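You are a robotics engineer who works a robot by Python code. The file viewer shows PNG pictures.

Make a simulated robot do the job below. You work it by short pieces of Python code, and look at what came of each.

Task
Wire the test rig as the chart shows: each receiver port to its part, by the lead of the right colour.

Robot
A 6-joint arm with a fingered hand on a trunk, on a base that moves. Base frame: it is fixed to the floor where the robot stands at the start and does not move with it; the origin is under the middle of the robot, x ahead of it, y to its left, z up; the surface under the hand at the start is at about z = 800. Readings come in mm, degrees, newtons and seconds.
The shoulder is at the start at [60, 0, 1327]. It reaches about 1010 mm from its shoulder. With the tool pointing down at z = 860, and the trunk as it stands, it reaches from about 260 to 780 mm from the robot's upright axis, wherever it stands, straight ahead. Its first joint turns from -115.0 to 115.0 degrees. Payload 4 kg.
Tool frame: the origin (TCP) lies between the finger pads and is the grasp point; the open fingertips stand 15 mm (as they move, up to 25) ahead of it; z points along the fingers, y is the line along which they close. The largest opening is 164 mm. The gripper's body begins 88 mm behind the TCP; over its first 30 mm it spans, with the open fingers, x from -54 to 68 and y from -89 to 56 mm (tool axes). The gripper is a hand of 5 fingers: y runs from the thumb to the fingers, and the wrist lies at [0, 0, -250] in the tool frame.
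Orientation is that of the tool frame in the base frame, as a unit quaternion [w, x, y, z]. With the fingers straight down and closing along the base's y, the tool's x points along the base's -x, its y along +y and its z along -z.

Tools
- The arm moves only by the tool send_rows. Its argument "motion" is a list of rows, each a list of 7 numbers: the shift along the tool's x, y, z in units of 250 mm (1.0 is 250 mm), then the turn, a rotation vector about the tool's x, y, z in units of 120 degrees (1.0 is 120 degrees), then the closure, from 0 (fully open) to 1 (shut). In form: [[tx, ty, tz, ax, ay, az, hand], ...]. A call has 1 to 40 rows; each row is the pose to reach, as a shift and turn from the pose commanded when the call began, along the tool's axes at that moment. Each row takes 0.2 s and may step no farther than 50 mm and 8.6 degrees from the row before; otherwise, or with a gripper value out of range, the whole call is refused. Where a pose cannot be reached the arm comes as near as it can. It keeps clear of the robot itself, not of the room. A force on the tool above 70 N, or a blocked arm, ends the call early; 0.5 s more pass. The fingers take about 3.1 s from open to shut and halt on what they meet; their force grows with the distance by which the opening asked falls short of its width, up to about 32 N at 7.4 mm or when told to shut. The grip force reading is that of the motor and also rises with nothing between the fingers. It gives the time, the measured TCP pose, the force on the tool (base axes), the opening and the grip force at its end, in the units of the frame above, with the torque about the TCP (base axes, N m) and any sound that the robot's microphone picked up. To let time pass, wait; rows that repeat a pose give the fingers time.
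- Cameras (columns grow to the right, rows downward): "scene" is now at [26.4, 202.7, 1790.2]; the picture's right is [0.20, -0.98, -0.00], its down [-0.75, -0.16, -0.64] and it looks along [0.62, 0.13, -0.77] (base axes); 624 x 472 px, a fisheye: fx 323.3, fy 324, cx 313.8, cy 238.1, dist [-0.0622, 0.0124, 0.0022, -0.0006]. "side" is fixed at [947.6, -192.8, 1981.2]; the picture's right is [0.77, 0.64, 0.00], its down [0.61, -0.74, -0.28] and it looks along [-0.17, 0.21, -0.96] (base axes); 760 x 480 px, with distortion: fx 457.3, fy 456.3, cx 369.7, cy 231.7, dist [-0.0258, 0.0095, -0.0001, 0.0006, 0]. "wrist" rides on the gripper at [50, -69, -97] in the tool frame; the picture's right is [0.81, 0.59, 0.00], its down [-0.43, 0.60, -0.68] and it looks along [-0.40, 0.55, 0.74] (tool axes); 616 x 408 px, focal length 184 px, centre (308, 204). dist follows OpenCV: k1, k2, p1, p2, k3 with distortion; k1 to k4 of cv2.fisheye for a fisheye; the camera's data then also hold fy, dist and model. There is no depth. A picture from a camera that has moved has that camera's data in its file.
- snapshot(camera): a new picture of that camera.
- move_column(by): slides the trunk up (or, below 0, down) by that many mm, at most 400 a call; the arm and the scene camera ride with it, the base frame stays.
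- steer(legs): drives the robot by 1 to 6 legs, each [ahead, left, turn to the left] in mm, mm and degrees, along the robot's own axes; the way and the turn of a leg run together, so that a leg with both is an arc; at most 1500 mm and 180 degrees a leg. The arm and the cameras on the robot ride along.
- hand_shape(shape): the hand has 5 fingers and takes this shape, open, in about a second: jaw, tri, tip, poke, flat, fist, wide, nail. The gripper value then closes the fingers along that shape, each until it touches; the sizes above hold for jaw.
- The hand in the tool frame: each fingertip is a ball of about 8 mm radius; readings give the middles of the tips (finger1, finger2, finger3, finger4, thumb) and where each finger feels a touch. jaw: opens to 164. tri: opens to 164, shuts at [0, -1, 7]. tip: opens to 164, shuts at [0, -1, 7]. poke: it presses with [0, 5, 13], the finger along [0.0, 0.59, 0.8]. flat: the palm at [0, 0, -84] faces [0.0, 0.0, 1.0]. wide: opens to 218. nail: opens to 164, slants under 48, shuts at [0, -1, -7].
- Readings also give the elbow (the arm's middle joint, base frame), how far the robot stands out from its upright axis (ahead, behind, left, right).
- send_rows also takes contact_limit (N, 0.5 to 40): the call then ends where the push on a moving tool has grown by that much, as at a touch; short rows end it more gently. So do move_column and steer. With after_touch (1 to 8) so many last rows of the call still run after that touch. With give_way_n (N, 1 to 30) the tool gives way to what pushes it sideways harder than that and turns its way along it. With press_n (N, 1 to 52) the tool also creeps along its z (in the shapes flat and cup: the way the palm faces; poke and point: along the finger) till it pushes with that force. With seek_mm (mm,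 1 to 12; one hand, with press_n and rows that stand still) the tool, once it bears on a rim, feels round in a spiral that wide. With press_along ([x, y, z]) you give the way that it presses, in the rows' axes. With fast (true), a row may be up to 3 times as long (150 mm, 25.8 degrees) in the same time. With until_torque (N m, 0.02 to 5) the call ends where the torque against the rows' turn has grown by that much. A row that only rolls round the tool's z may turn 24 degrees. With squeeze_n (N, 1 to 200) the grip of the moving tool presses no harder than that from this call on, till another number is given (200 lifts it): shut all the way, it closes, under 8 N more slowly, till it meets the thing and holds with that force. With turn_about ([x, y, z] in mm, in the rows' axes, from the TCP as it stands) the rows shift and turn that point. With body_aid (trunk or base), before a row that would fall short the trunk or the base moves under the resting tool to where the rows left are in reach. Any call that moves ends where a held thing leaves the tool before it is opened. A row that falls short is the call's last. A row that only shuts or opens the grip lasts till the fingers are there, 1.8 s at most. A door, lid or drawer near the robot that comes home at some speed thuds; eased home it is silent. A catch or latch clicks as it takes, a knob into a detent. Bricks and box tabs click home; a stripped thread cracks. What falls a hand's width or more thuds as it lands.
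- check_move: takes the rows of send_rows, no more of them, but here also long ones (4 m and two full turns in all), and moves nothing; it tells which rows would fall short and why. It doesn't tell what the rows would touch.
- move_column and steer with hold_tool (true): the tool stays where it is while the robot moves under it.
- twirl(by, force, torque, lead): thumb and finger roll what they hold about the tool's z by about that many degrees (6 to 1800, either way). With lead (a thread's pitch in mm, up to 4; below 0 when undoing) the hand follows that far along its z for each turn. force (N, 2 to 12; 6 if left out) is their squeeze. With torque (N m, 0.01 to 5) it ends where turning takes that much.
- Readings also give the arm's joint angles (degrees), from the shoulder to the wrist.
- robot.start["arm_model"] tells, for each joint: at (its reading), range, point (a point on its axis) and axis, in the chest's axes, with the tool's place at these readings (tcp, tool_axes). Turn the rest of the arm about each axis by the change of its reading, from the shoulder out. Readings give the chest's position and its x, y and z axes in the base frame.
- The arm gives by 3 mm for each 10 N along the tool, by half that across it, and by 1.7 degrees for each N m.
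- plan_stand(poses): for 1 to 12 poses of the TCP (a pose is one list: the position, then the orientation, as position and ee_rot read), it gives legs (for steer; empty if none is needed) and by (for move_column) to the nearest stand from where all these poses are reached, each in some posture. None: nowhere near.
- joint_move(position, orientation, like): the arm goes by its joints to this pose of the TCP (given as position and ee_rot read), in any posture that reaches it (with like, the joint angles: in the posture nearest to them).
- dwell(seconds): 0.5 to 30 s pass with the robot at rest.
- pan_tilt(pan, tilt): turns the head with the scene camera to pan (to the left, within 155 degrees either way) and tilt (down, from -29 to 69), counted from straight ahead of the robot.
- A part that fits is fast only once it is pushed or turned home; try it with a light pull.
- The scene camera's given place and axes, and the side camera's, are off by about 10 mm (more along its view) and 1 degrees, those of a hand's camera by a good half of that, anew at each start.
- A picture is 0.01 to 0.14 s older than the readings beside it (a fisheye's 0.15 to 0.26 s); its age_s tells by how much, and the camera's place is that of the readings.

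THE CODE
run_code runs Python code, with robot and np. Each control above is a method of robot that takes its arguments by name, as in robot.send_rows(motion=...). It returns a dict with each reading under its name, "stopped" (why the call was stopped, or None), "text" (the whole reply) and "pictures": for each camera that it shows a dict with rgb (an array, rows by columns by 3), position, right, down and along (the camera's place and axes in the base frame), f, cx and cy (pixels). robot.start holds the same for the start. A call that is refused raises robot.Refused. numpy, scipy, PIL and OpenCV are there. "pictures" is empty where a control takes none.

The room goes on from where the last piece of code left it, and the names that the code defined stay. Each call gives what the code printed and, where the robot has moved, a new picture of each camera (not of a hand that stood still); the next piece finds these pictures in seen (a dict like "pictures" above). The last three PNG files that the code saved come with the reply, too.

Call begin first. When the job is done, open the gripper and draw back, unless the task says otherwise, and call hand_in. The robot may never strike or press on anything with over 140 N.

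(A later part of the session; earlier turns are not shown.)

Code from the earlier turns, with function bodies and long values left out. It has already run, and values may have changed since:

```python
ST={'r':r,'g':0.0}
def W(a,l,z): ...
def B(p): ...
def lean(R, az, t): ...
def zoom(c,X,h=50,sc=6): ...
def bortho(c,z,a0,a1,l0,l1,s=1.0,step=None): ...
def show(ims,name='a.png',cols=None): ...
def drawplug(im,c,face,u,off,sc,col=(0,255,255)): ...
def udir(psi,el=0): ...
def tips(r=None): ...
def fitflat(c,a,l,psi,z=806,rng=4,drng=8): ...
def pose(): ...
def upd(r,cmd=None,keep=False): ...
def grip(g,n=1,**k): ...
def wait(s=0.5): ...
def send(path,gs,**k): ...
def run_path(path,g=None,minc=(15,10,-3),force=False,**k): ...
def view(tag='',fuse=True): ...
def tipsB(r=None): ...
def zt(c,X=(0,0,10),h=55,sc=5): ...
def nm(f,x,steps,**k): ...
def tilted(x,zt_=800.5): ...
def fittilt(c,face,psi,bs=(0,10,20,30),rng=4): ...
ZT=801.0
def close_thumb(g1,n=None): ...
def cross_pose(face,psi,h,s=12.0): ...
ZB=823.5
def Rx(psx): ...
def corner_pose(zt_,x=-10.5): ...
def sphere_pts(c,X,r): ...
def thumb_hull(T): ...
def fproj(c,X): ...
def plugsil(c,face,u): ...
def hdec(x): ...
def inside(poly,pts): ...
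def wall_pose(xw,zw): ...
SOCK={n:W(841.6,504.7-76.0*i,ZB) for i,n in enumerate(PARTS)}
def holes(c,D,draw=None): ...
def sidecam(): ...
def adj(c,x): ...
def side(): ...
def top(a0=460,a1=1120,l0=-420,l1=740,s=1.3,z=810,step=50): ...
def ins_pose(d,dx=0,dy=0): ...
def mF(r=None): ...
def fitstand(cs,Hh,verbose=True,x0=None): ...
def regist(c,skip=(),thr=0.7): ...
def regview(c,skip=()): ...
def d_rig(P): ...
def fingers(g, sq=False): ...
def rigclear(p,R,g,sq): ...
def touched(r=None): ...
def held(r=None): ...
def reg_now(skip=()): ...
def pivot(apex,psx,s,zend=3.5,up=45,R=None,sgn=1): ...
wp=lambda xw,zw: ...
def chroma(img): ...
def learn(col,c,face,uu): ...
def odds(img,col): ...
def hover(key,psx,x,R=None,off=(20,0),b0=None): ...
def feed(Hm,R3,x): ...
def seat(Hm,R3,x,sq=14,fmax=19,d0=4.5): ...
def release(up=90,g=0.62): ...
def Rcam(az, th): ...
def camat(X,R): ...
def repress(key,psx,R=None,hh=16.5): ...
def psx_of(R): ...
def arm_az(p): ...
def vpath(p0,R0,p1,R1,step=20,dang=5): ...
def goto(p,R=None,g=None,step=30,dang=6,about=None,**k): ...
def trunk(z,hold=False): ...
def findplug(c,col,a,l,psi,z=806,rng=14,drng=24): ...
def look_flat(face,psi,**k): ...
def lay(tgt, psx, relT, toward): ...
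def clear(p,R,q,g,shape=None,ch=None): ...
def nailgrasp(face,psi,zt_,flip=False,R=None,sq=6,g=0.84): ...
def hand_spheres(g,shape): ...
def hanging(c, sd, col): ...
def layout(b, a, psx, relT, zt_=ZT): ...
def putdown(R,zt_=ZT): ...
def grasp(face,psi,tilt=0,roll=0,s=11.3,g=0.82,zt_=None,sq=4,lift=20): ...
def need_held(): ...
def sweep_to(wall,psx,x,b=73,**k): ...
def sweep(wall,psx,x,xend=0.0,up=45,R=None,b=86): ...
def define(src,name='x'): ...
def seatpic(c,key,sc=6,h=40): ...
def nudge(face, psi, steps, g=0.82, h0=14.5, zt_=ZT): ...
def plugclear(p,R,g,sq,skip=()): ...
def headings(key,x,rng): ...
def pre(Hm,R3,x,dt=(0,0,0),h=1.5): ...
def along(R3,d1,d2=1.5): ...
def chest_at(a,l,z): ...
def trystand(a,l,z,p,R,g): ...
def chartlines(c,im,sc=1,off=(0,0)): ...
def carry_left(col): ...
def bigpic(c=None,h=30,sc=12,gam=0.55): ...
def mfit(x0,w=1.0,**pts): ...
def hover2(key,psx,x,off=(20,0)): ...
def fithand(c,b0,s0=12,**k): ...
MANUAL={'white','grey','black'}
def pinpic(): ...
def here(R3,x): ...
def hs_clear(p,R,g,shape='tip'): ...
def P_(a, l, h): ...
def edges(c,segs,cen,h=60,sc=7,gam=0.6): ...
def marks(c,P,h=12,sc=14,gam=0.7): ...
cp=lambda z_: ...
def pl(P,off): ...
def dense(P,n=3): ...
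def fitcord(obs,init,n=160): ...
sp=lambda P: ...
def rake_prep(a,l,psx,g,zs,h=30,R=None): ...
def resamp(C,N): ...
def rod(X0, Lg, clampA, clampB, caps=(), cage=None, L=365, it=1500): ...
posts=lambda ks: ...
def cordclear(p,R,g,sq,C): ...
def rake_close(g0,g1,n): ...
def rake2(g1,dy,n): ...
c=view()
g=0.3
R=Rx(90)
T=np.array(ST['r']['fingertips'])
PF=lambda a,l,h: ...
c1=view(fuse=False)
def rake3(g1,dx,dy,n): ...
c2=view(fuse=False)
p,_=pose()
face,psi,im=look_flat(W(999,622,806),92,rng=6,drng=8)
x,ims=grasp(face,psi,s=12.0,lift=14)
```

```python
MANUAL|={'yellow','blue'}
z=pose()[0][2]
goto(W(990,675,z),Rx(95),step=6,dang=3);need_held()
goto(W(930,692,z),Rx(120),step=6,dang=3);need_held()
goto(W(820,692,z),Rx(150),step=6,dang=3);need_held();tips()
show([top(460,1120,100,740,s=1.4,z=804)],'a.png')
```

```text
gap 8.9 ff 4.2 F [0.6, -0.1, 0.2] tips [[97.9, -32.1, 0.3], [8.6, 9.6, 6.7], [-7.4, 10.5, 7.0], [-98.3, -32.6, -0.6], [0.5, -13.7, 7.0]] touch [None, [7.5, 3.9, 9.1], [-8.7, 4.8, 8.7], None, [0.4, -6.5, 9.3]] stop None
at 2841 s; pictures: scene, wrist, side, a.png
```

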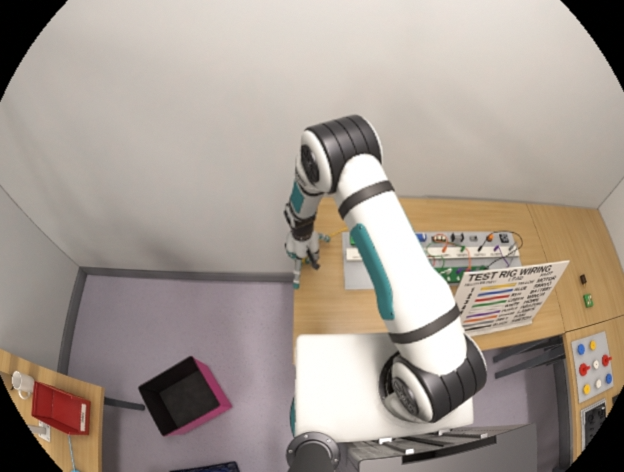

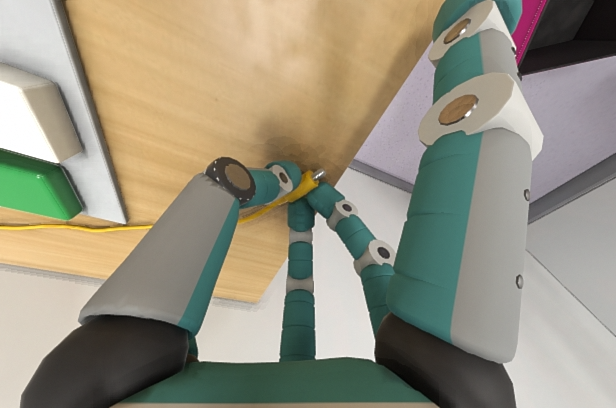

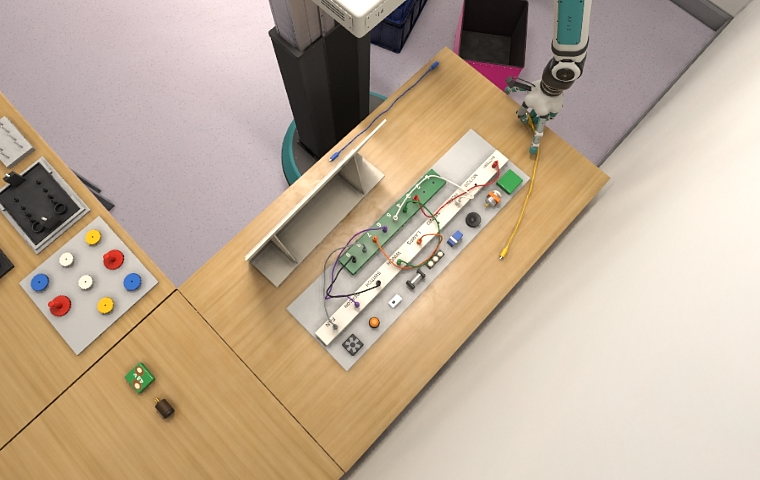

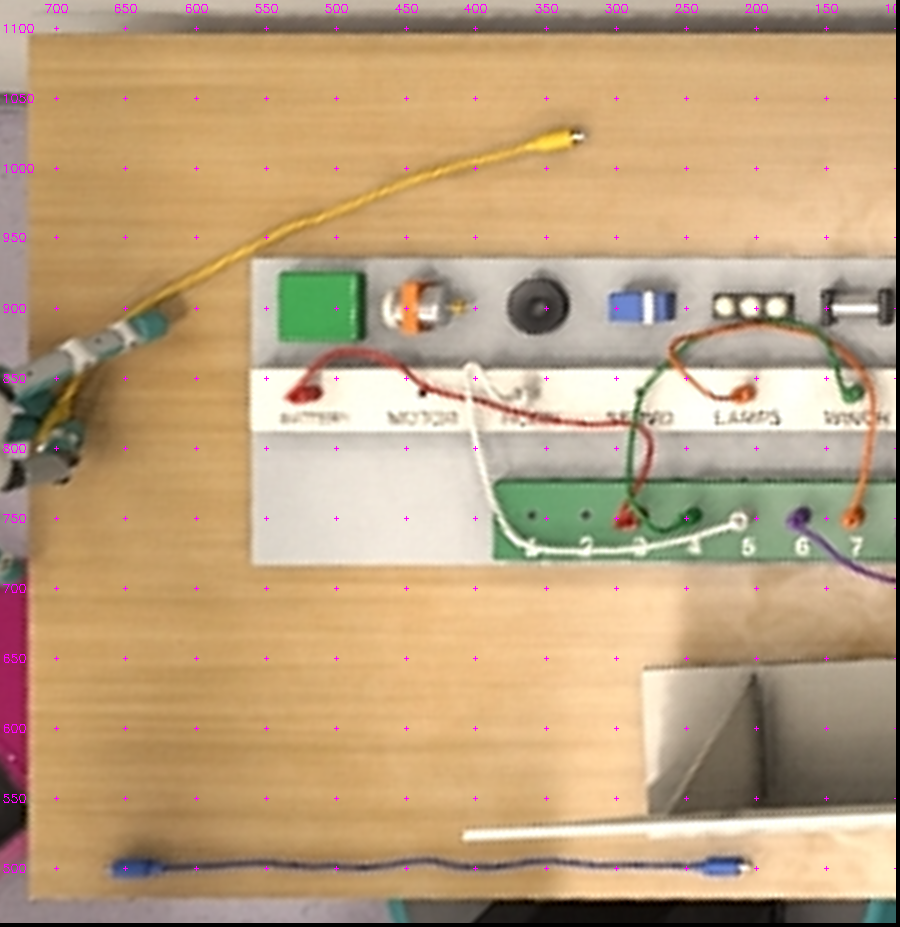

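```python
goto(W(670,660,z),Rx(172),step=6,dang=3);need_held();tips()
show([top(460,1120,100,740,s=1.4,z=804)],'a.png')
```

```text
gap 8.9 ff 3.7 F [0.0, 0.2, 0.1] tips [[97.9, -32.1, 0.3], [8.6, 10.9, 6.8], [-7.3, 12.3, 7.0], [-98.3, -32.6, -0.6], [0.1, -11.4, 7.0]] touch [None, [7.1, 5.6, 9.3], [-7.2, 6.3, 8.9], None, [-0.1, -5.7, 8.7]] stop None
at 2847 s; pictures: scene, wrist, side, a.png
```

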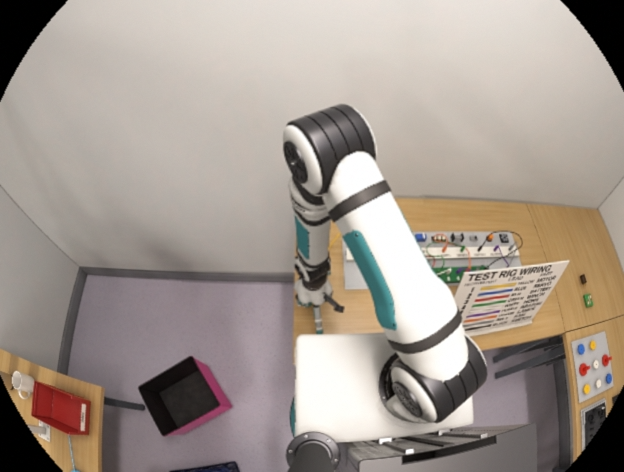

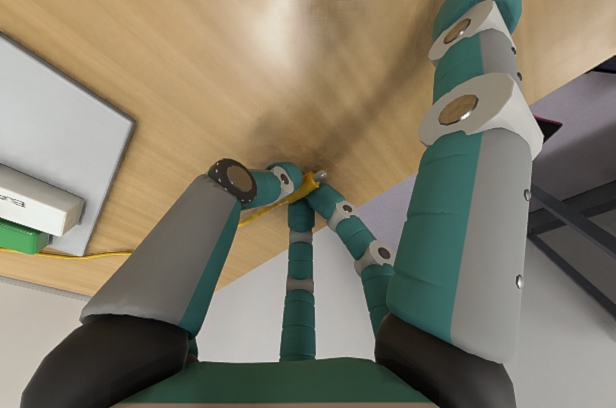

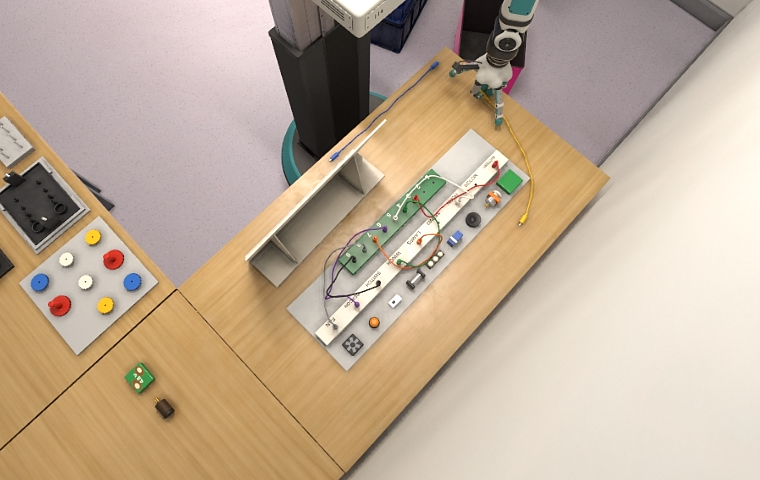

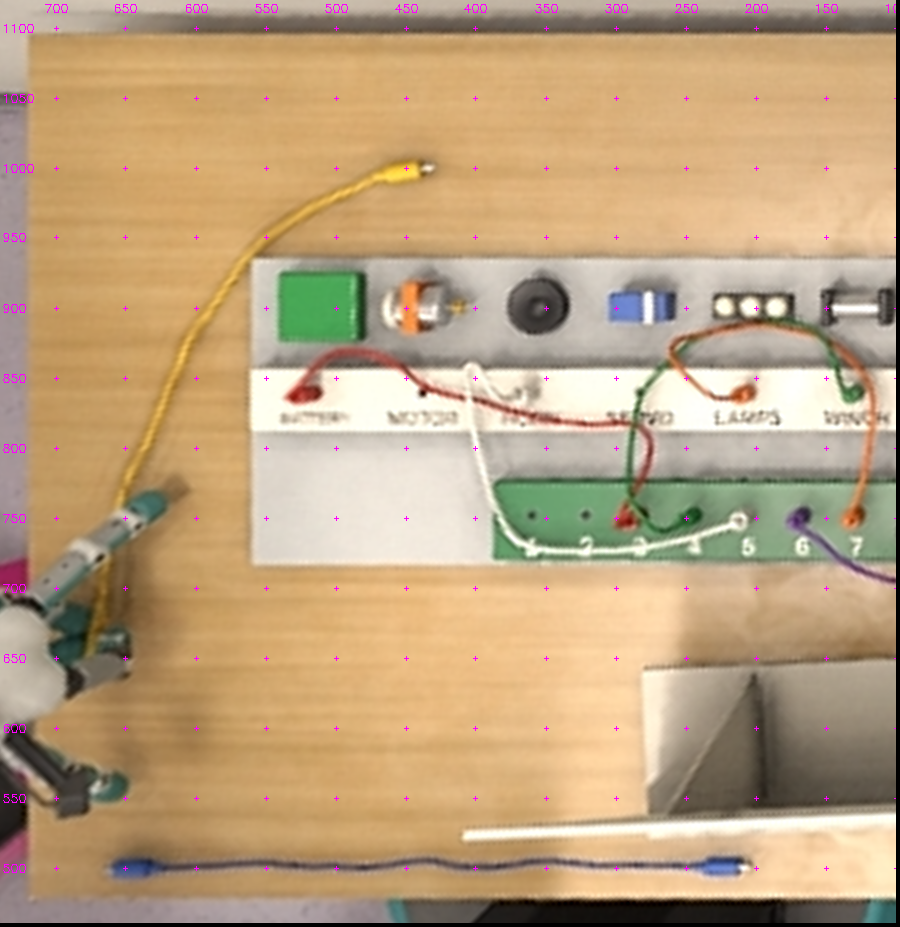

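```python
goto(W(622,632,z),Rx(180),step=6,dang=3);need_held()
p,R=pose();goto(np.r_[p[:2],ZT+15.5],R,step=1.5,contact_limit=2.5,minc=(10,5,-10));print(tipsB()[[1,2,4],2]-ZT)
grip(0.72,3,squeeze_n=200);p,R=pose();goto(p+[0,0,40],R,step=8);goto(W(700,620,980),R,step=15)
goto(W(850,560,990),Rx(60),step=15,dang=7);goto(W(940,520,950),Rx(295),step=15,dang=7)
print(ST['r']['joint angles'])
show([top(460,1120,100,740,s=1.4,z=804)],'a.png')
```

```text
[ 9.8 10.6  9.7]
[-4.5, 52.0, 0.0, 90.8, 0.0, 37.1, 159.9]
at 2866 s; pictures: scene, wrist, side, a.png
```

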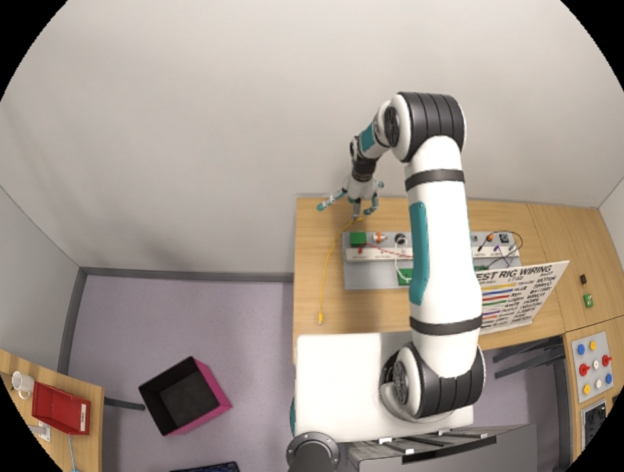

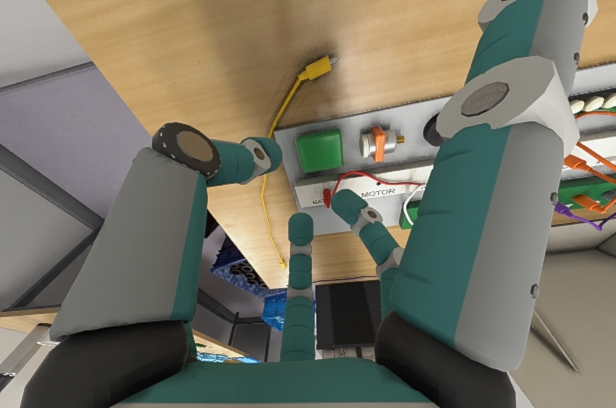

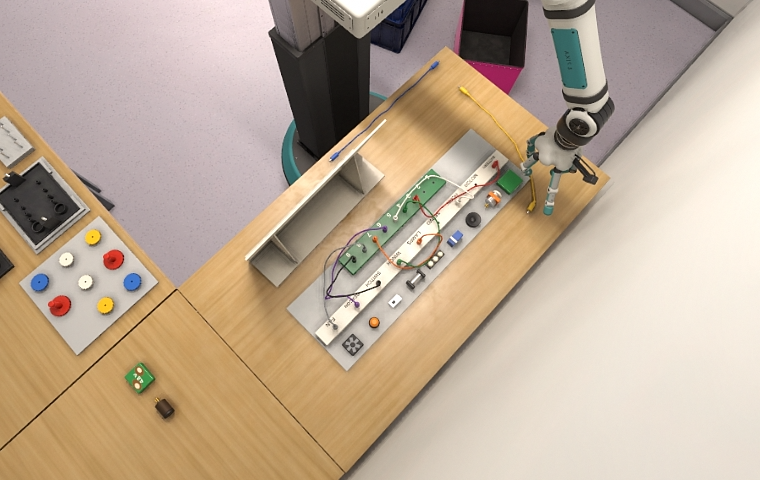

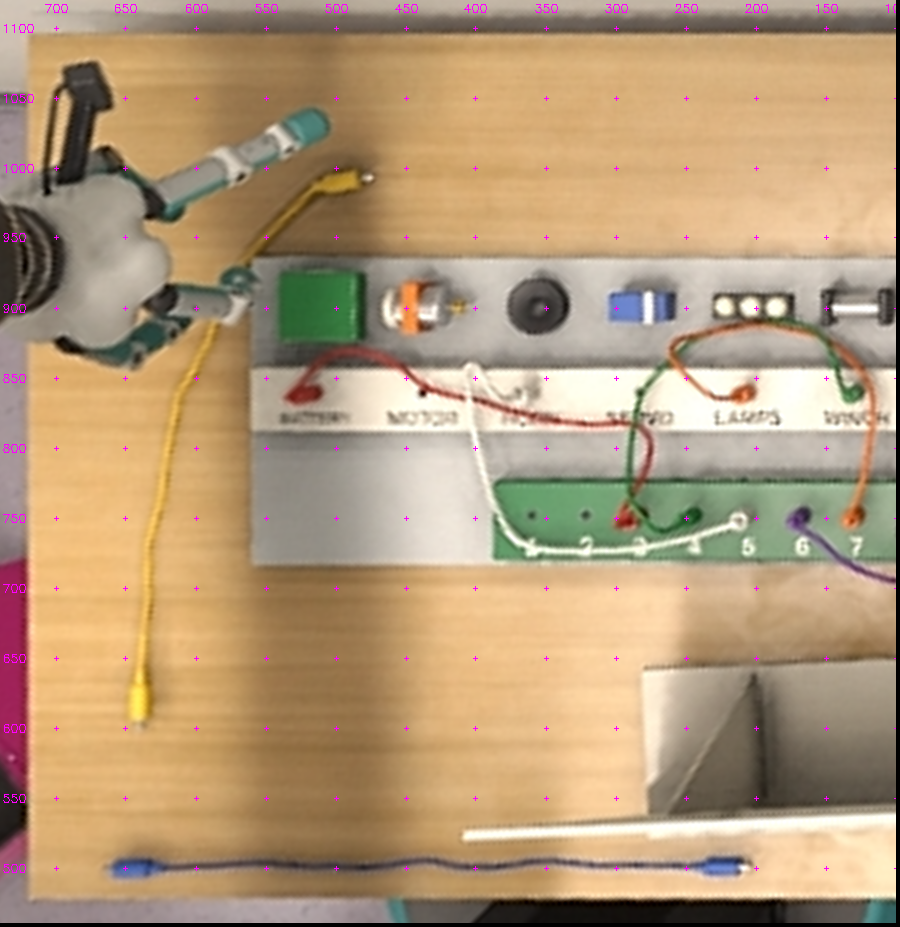

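```python
ST['minc']=(10,1,-10)
R=Rx(285);goto(W(975,498,900),R,step=10);goto(W(988,497,846),R,step=8,g=0.72);wait();c=view()
face,psi,sc=fitflat(c,993,483,281,rng=6,drng=8);print(B(face),psi,sc)
im,off=zoom(c,face-10*udir(psi),42,5);drawplug(im,c,face,udir(psi),off,5)
q=np.array(ST['r']['joint angles'],float);print(q,robot.start['arm_model']['joints'][-1] if 'joints' in robot.start['arm_model'] else list(robot.start['arm_model']))
Rg=Rx(max(psi,283));pg=np.r_[(face-11.8*udir(psi))[:2],ZT+9]-Rg@np.array([0,-1.4,6.5]);print(clear(pg,Rg,q,0.82))
show([im],'a.png')
```

```text
[992.1 483.2 806. ] 280.1105485386882 0.17954403291275695
[ -1.8  70.7   0.   71.6   0.3  37.5 167.1] ['at', 'range', 'point', 'axis', 'slides', 'tcp', 'tool_axes']
[275.9   6.9   1.5]
at 2870 s; pictures: scene, wrist, side, a.png
```

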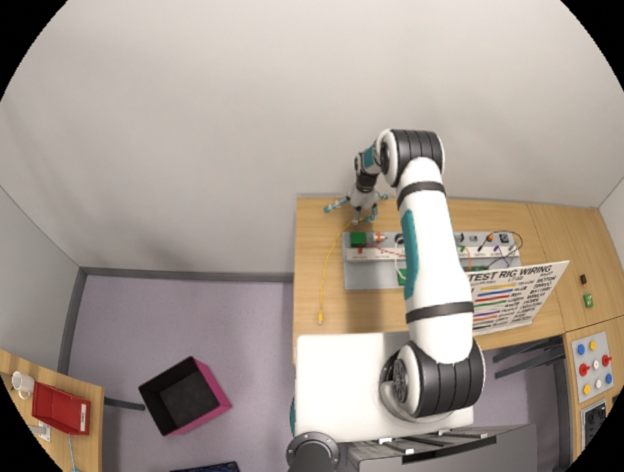

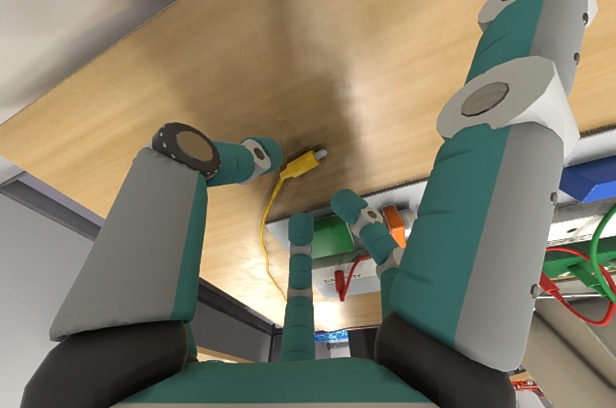

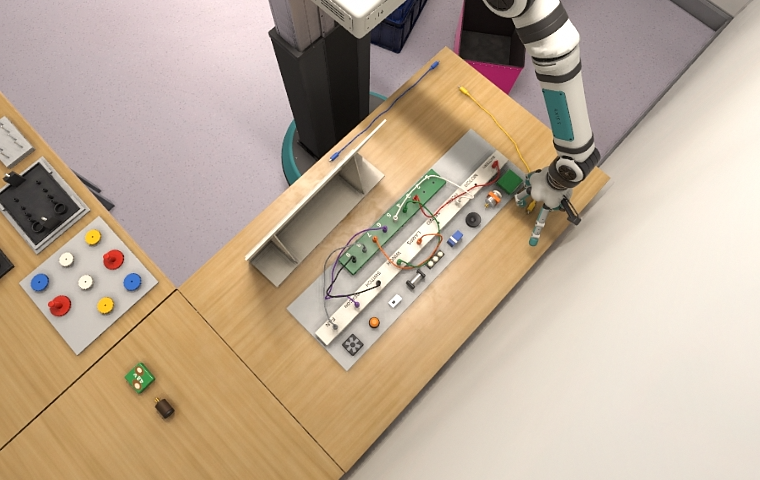

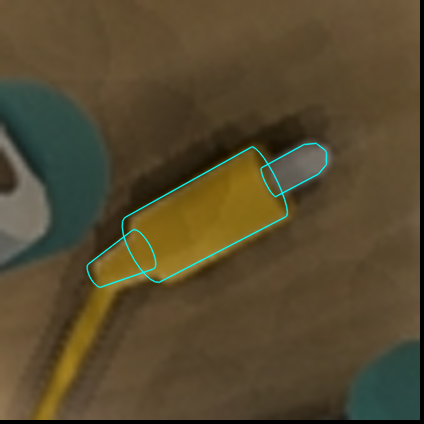

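```python
face=face+1.0*udir(psi);cen=face-12*udir(psi);psi=282.5;face=cen+12*udir(psi)
x,ims=grasp(face,psi,s=12.0,lift=20)
show(ims,'a.png')
```

```text
rig clear [ 0.5 17. ] [0.5 4. ]
STOPPED stopped in row 9: the force on the tool changed by as much as was aske
tips down at [8.4 7.8 8.2]
gap 9.6 ff 4.8 F [0.7, -0.2, -0.5] tips [[100.5, -32.4, 0.1], [8.5, 12.6, 6.8], [-8.0, 11.3, 7.0], [-96.9, -32.4, -0.5], [0.1, -11.5, 7.6]] touch [None, [8.9, 6.1, 8.7], [-8.5, 5.4, 9.0], None, [-0.3, -6.0, 9.1]] stop None
at 2880 s; pictures: scene, wrist, side, a.png
```

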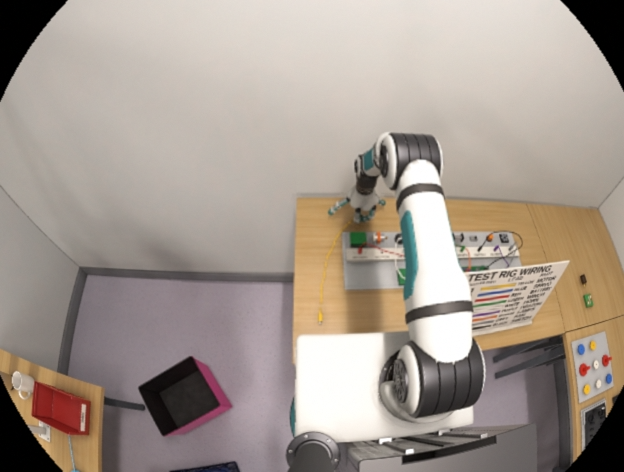

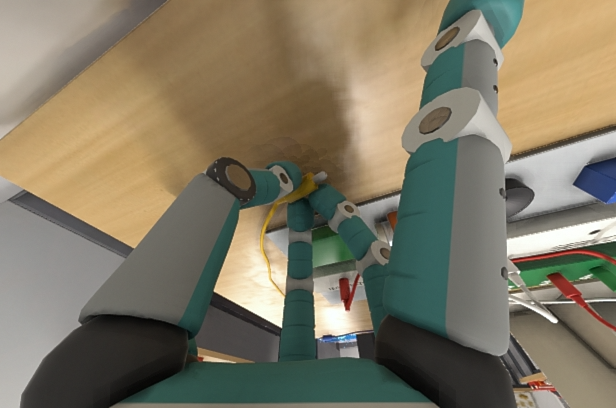

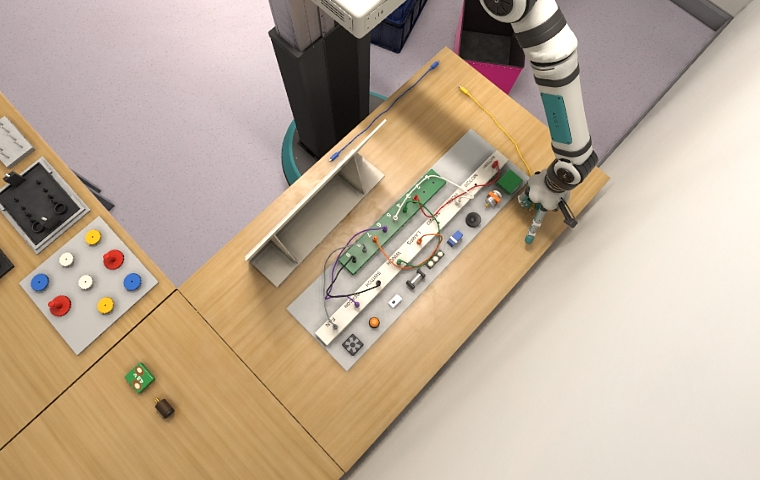

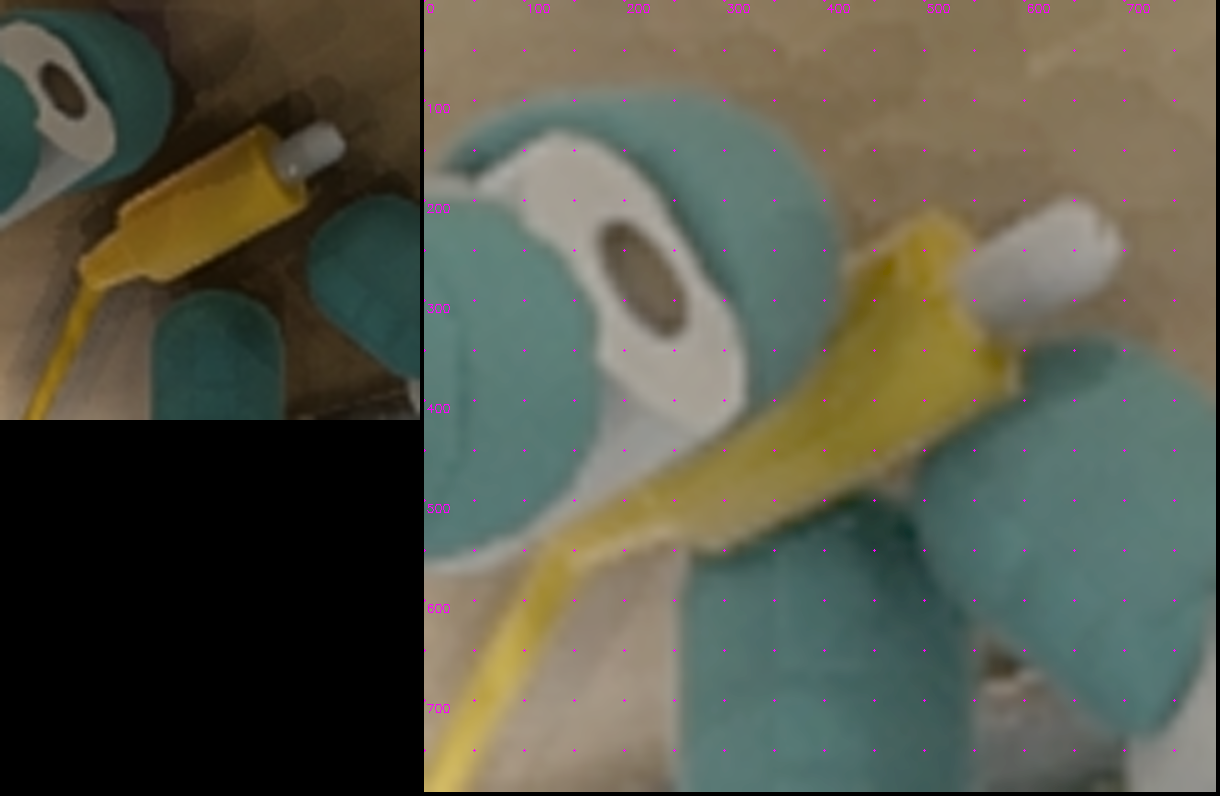

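```python
x,im0=mfit([0,0,0,12,0],ball=(650,245),face=(545,300),rear=(240,478))
goto(W(965,530,880),Rx(305),step=8,dang=4);need_held()
goto(W(900,590,970),Rx(10),step=9,dang=5);need_held();ST['minc']=None
goto(W(840,590,1000),Rx(85),step=9,dang=5);need_held()
SLN=W(815.7,550,ZB);R1=Rx(151);xc=-7.0;dB=np.zeros(3)
cp=lambda z_:(SLN+dB-R1@np.array([xc,-1.0,z_]),R1)
goto(*cp(150),step=9,dang=5);need_held();print('rig at the end',rigclear(*cp(7),1,True),plugclear(*cp(7),1,True))
goto(*cp(45),step=9);wait();c=reg_now();need_held()
segsL=[(W(815.7,550,ZB),W(859,550,ZB)),(W(815.7,550,ZB),W(815.7,400,ZB)),(W(815.7,550,805.5),W(859,550,805.5)),(W(815.7,550,805.5),W(815.7,400,805.5)),(W(938,562,805.5),W(716,562,805.5))]
show([edges(c,segsL,SLN,h=80,sc=5),top(560,1000,300,740,s=1.7,z=804)],'a.png');tips()
```

```text
mfit [ 4.   3.1  5.  11.4  1.6] 1.2 tip [21.   1.5 12.9] centre [-0.3  0.3 11.4]
rig at the end [ 1.  -5.5] 21.6
reg (array([ 1.2, -1.4]), 1)
gap 10.7 ff 4.5 F [0.0, 0.4, 0.4] tips [[100.8, -33.1, -1.5], [7.8, 10.8, 6.8], [-9.2, 11.4, 6.5], [-96.9, -32.4, -0.5], [0.1, -11.5, 7.6]] touch [None, [7.9, 5.4, 7.8], [-8.9, 5.5, 7.4], None, [0.9, -5.8, 7.7]] stop None
at 2896 s; pictures: scene, wrist, side, a.png
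```

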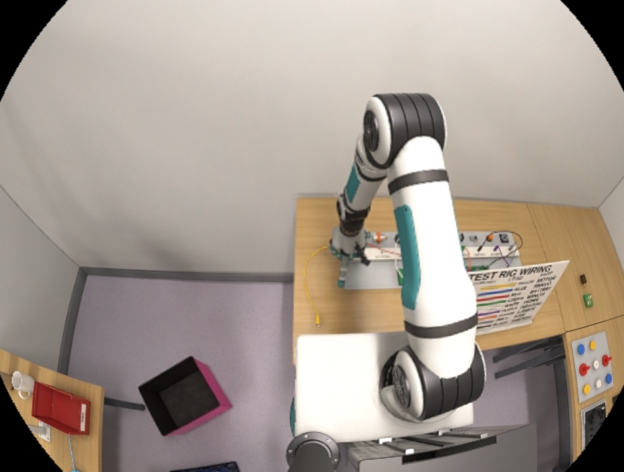

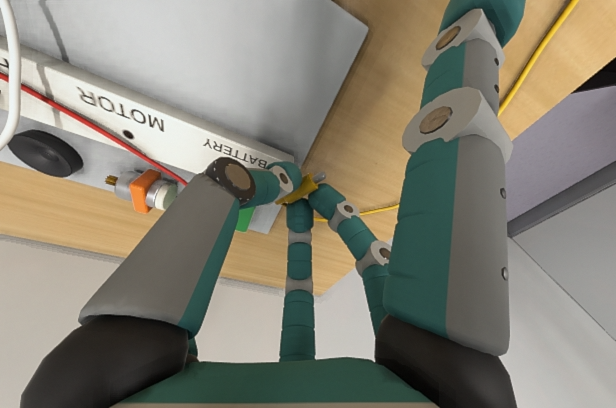

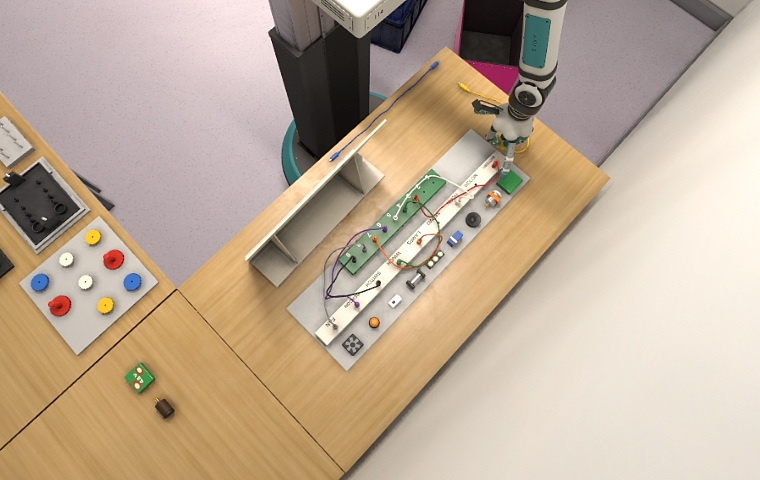

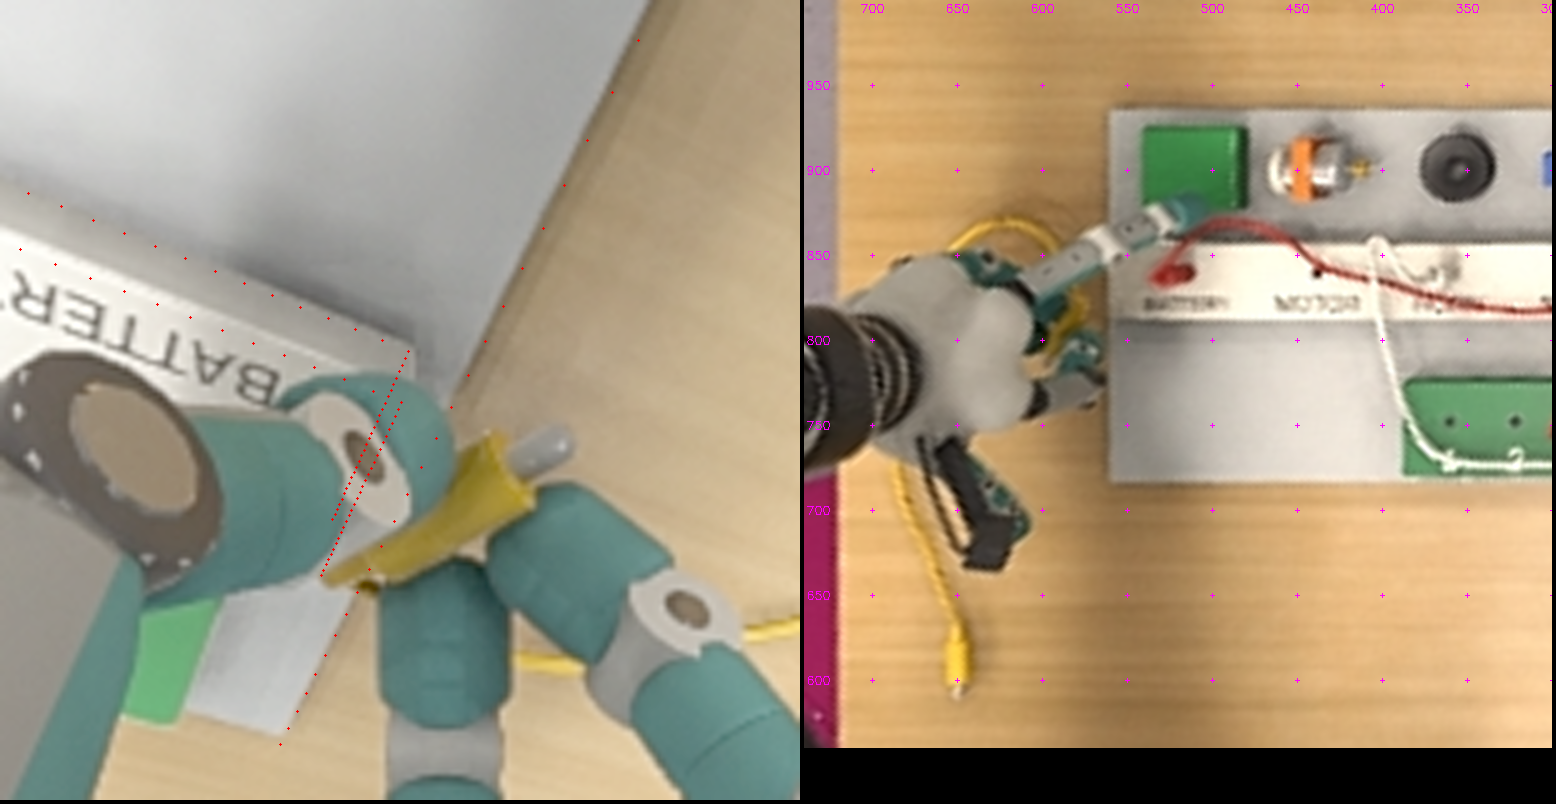

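```python
R1=lean(Rx(151),331,6)
for z_ in (10,7,5): print(z_,rigclear(*cp(z_),1,True),plugclear(*cp(z_),1,True))
goto(*cp(50),step=5,dang=3);wait();c=reg_now()
show(marks(c,[W(815.7,550,805.5),W(815.7,530,ZB),W(815.7,500,ZB),W(716,562,805.5),SOCK['MOTOR']]),'a.png')
```

```text
10 [1.8 6.4] 20.8
7 [1.  3.4] 19.6
5 [0.9 1.4] 19.0
reg (array([0.8, 0. ]), 1)
at 2898 s; pictures: scene, wrist, side, a.png
```

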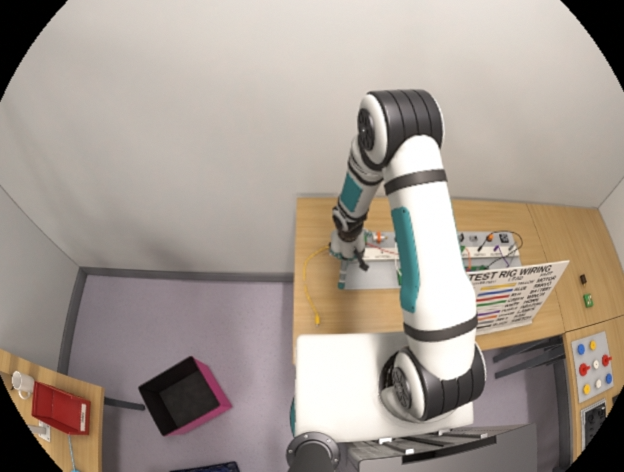

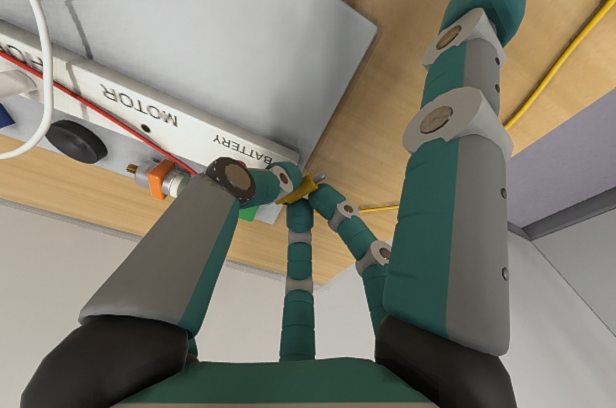

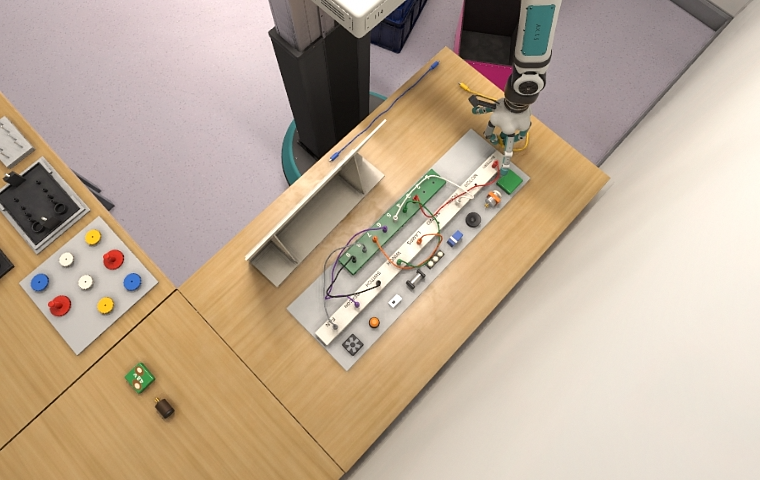

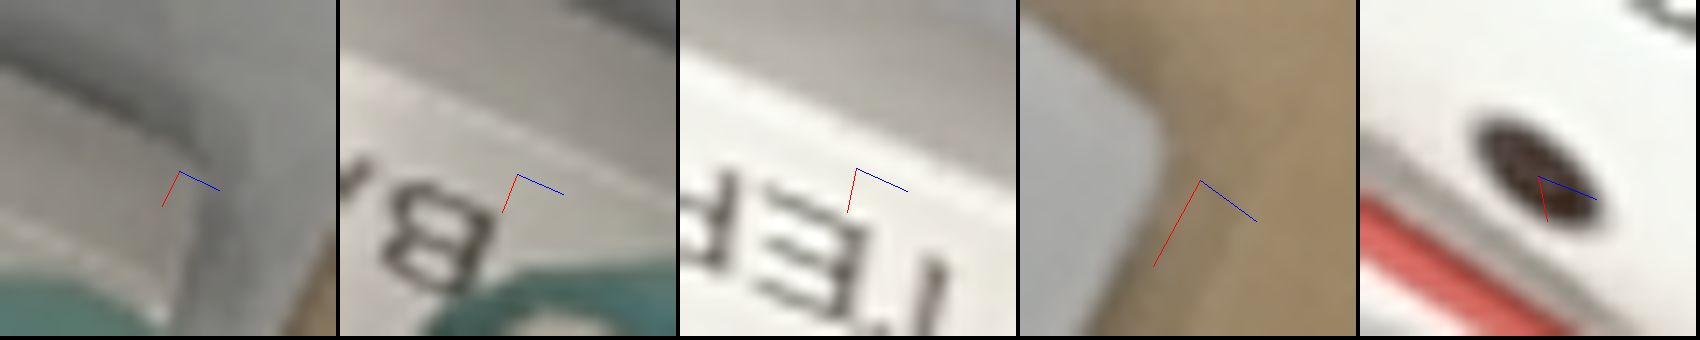

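```python
dB=W(-1.8,1.3,0)-W(0,0,0);xc=-7.3
goto(*cp(26),step=6);goto(*cp(20),step=3);ims=[]
for z_ in (13,10):
    goto(*cp(z_),step=1.2,contact_limit=12,minc=(10,5,-10));wait();tips()
    ims.append(bigpic(view(fuse=False),h=36,sc=9))
show(ims,'a.png')
```

```text
gap 9.7 ff 3.8 F [-1.9, 0.3, 5.5] tips [[104.6, -34.2, -3.0], [9.2, 12.6, 7.1], [-7.6, 11.3, 5.7], [-96.9, -32.4, -0.5], [0.1, -11.5, 7.6]] touch [None, [7.7, 4.6, 9.4], [-7.8, 4.6, 7.7], None, [-0.2, -7.3, 8.4]] stop None
gap 10.6 ff 3.9 F [-1.4, 4.3, 7.6] tips [[104.6, -34.2, -3.0], [7.5, 12.1, 6.7], [-8.3, 11.0, 6.5], [-96.9, -32.4, -0.5], [0.3, -11.2, 5.8]] touch [None, [8.0, 5.6, 7.6], [-8.0, 5.7, 6.7], None, [0.5, -5.8, 7.3]] stop None
at 2907 s; pictures: scene, wrist, side, a.png
```

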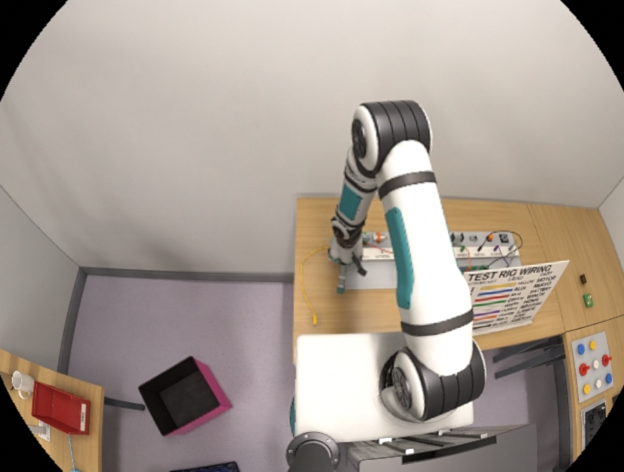

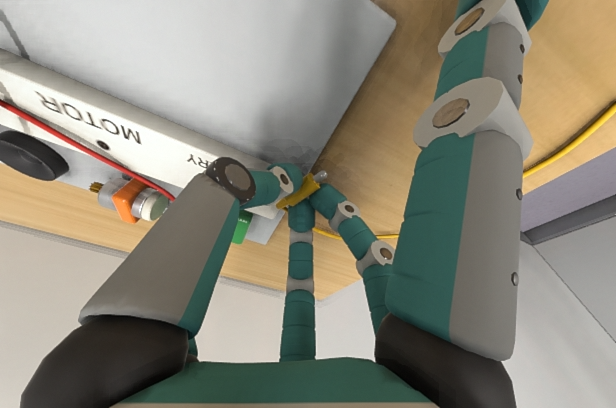

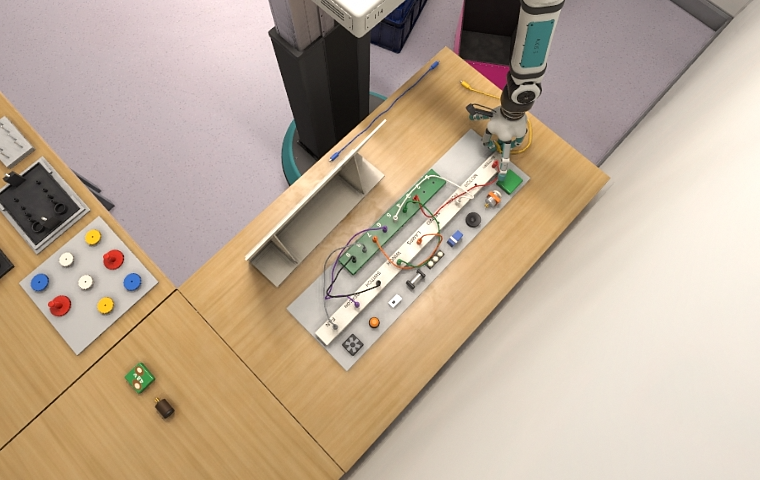

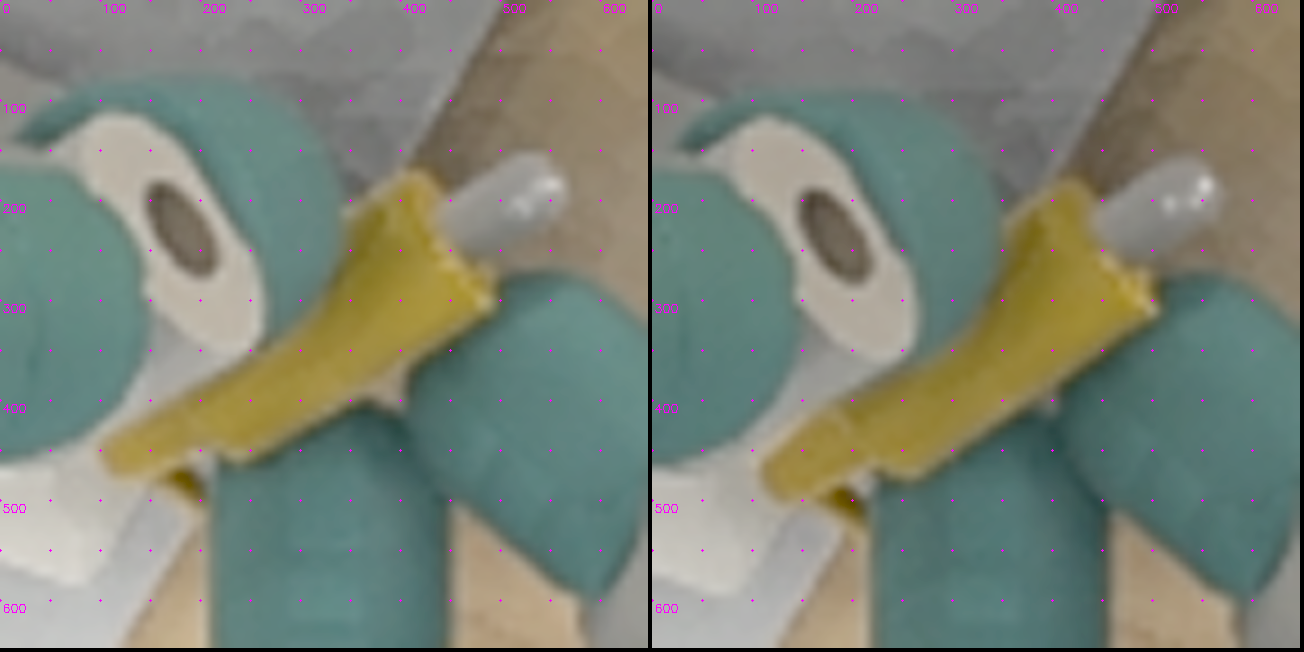

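```python
ims=[]
for z_ in (8.5,7.2):
    goto(*cp(z_),step=1.0,contact_limit=12,minc=(10,5,-10));wait();tips();F=mF()
    ims.append(bigpic(view(fuse=False),h=36,sc=9))
    if F[2]>11 or F[2]<3: break
show(ims,'a.png')
```

```text
gap 10.3 ff 3.6 F [-1.3, 3.9, 4.9] tips [[104.6, -34.2, -3.0], [9.1, 12.5, 7.1], [-8.3, 11.0, 6.5], [-96.9, -32.4, -0.5], [0.3, -11.9, 7.3]] touch [None, [7.4, 6.2, 8.0], [-8.1, 6.3, 6.0], None, [-0.1, -5.8, 6.5]] stop None
gap 9.5 ff 4.4 F [-1.3, 3.8, 3.4] tips [[104.6, -34.2, -3.0], [8.6, 13.3, 7.2], [-6.5, 13.0, 6.9], [-96.9, -32.4, -0.5], [-0.4, -11.4, 7.1]] touch [None, [8.3, 7.0, 5.9], [-6.8, 8.5, 5.8], None, [0.1, -4.4, 6.0]] stop None
at 2914 s; pictures: scene, wrist, side, a.png
```

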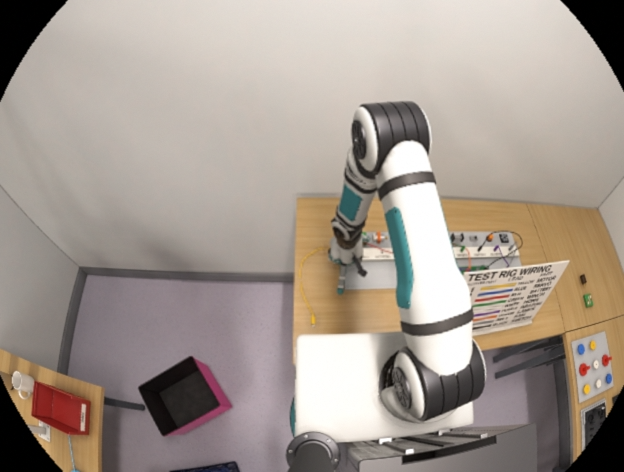

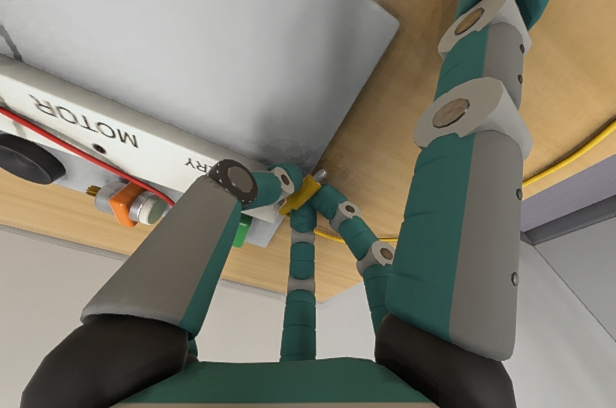

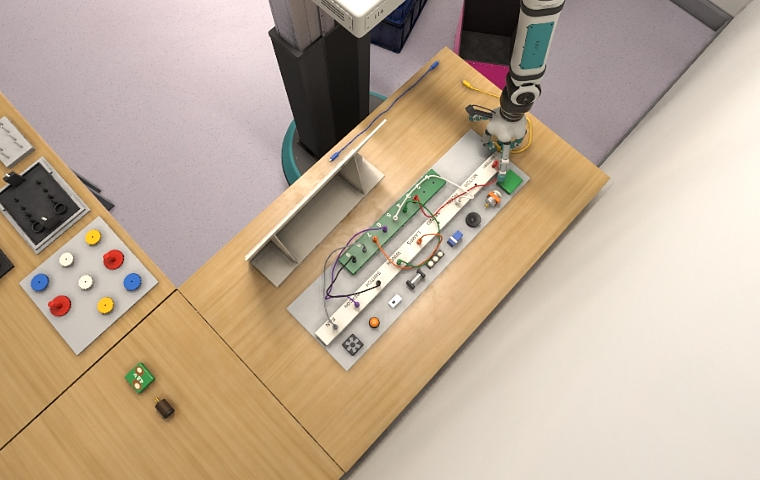

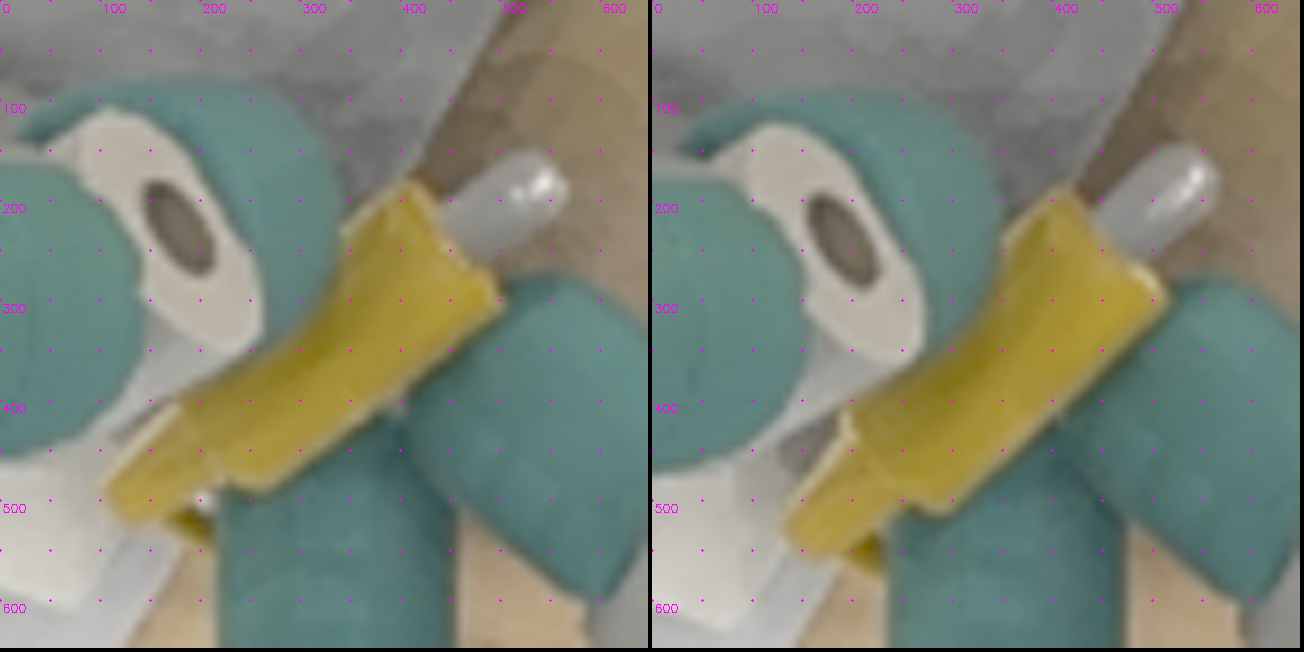

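```python
x,im0=mfit([20,0,0,12,2],ball=(528,183),rear=(240,462),cone=(150,540))
goto(*cp(13),step=1.5,minc=(10,5,-10));wait();tips();im1=bigpic(view(fuse=False),h=36,sc=9)
show([im0,im1],'a.png')
```

```text
mfit [12.3 -7.8 -1.1 13.   2.4] 4.3 tip [22.5 -2.  10.3] centre [0.2 1.1 5.5]
gap 8.7 ff 4.0 F [-0.6, 0.3, -0.4] tips [[104.6, -34.2, -3.0], [7.7, 12.5, 6.9], [-8.2, 12.4, 6.7], [-96.9, -32.4, -0.5], [0.6, -11.9, 7.1]] touch [None, [8.2, 6.9, 8.2], [-8.4, 6.9, 5.8], None, [0.3, -5.6, 7.0]] stop None
at 2918 s; pictures: scene, wrist, side, a.png
```

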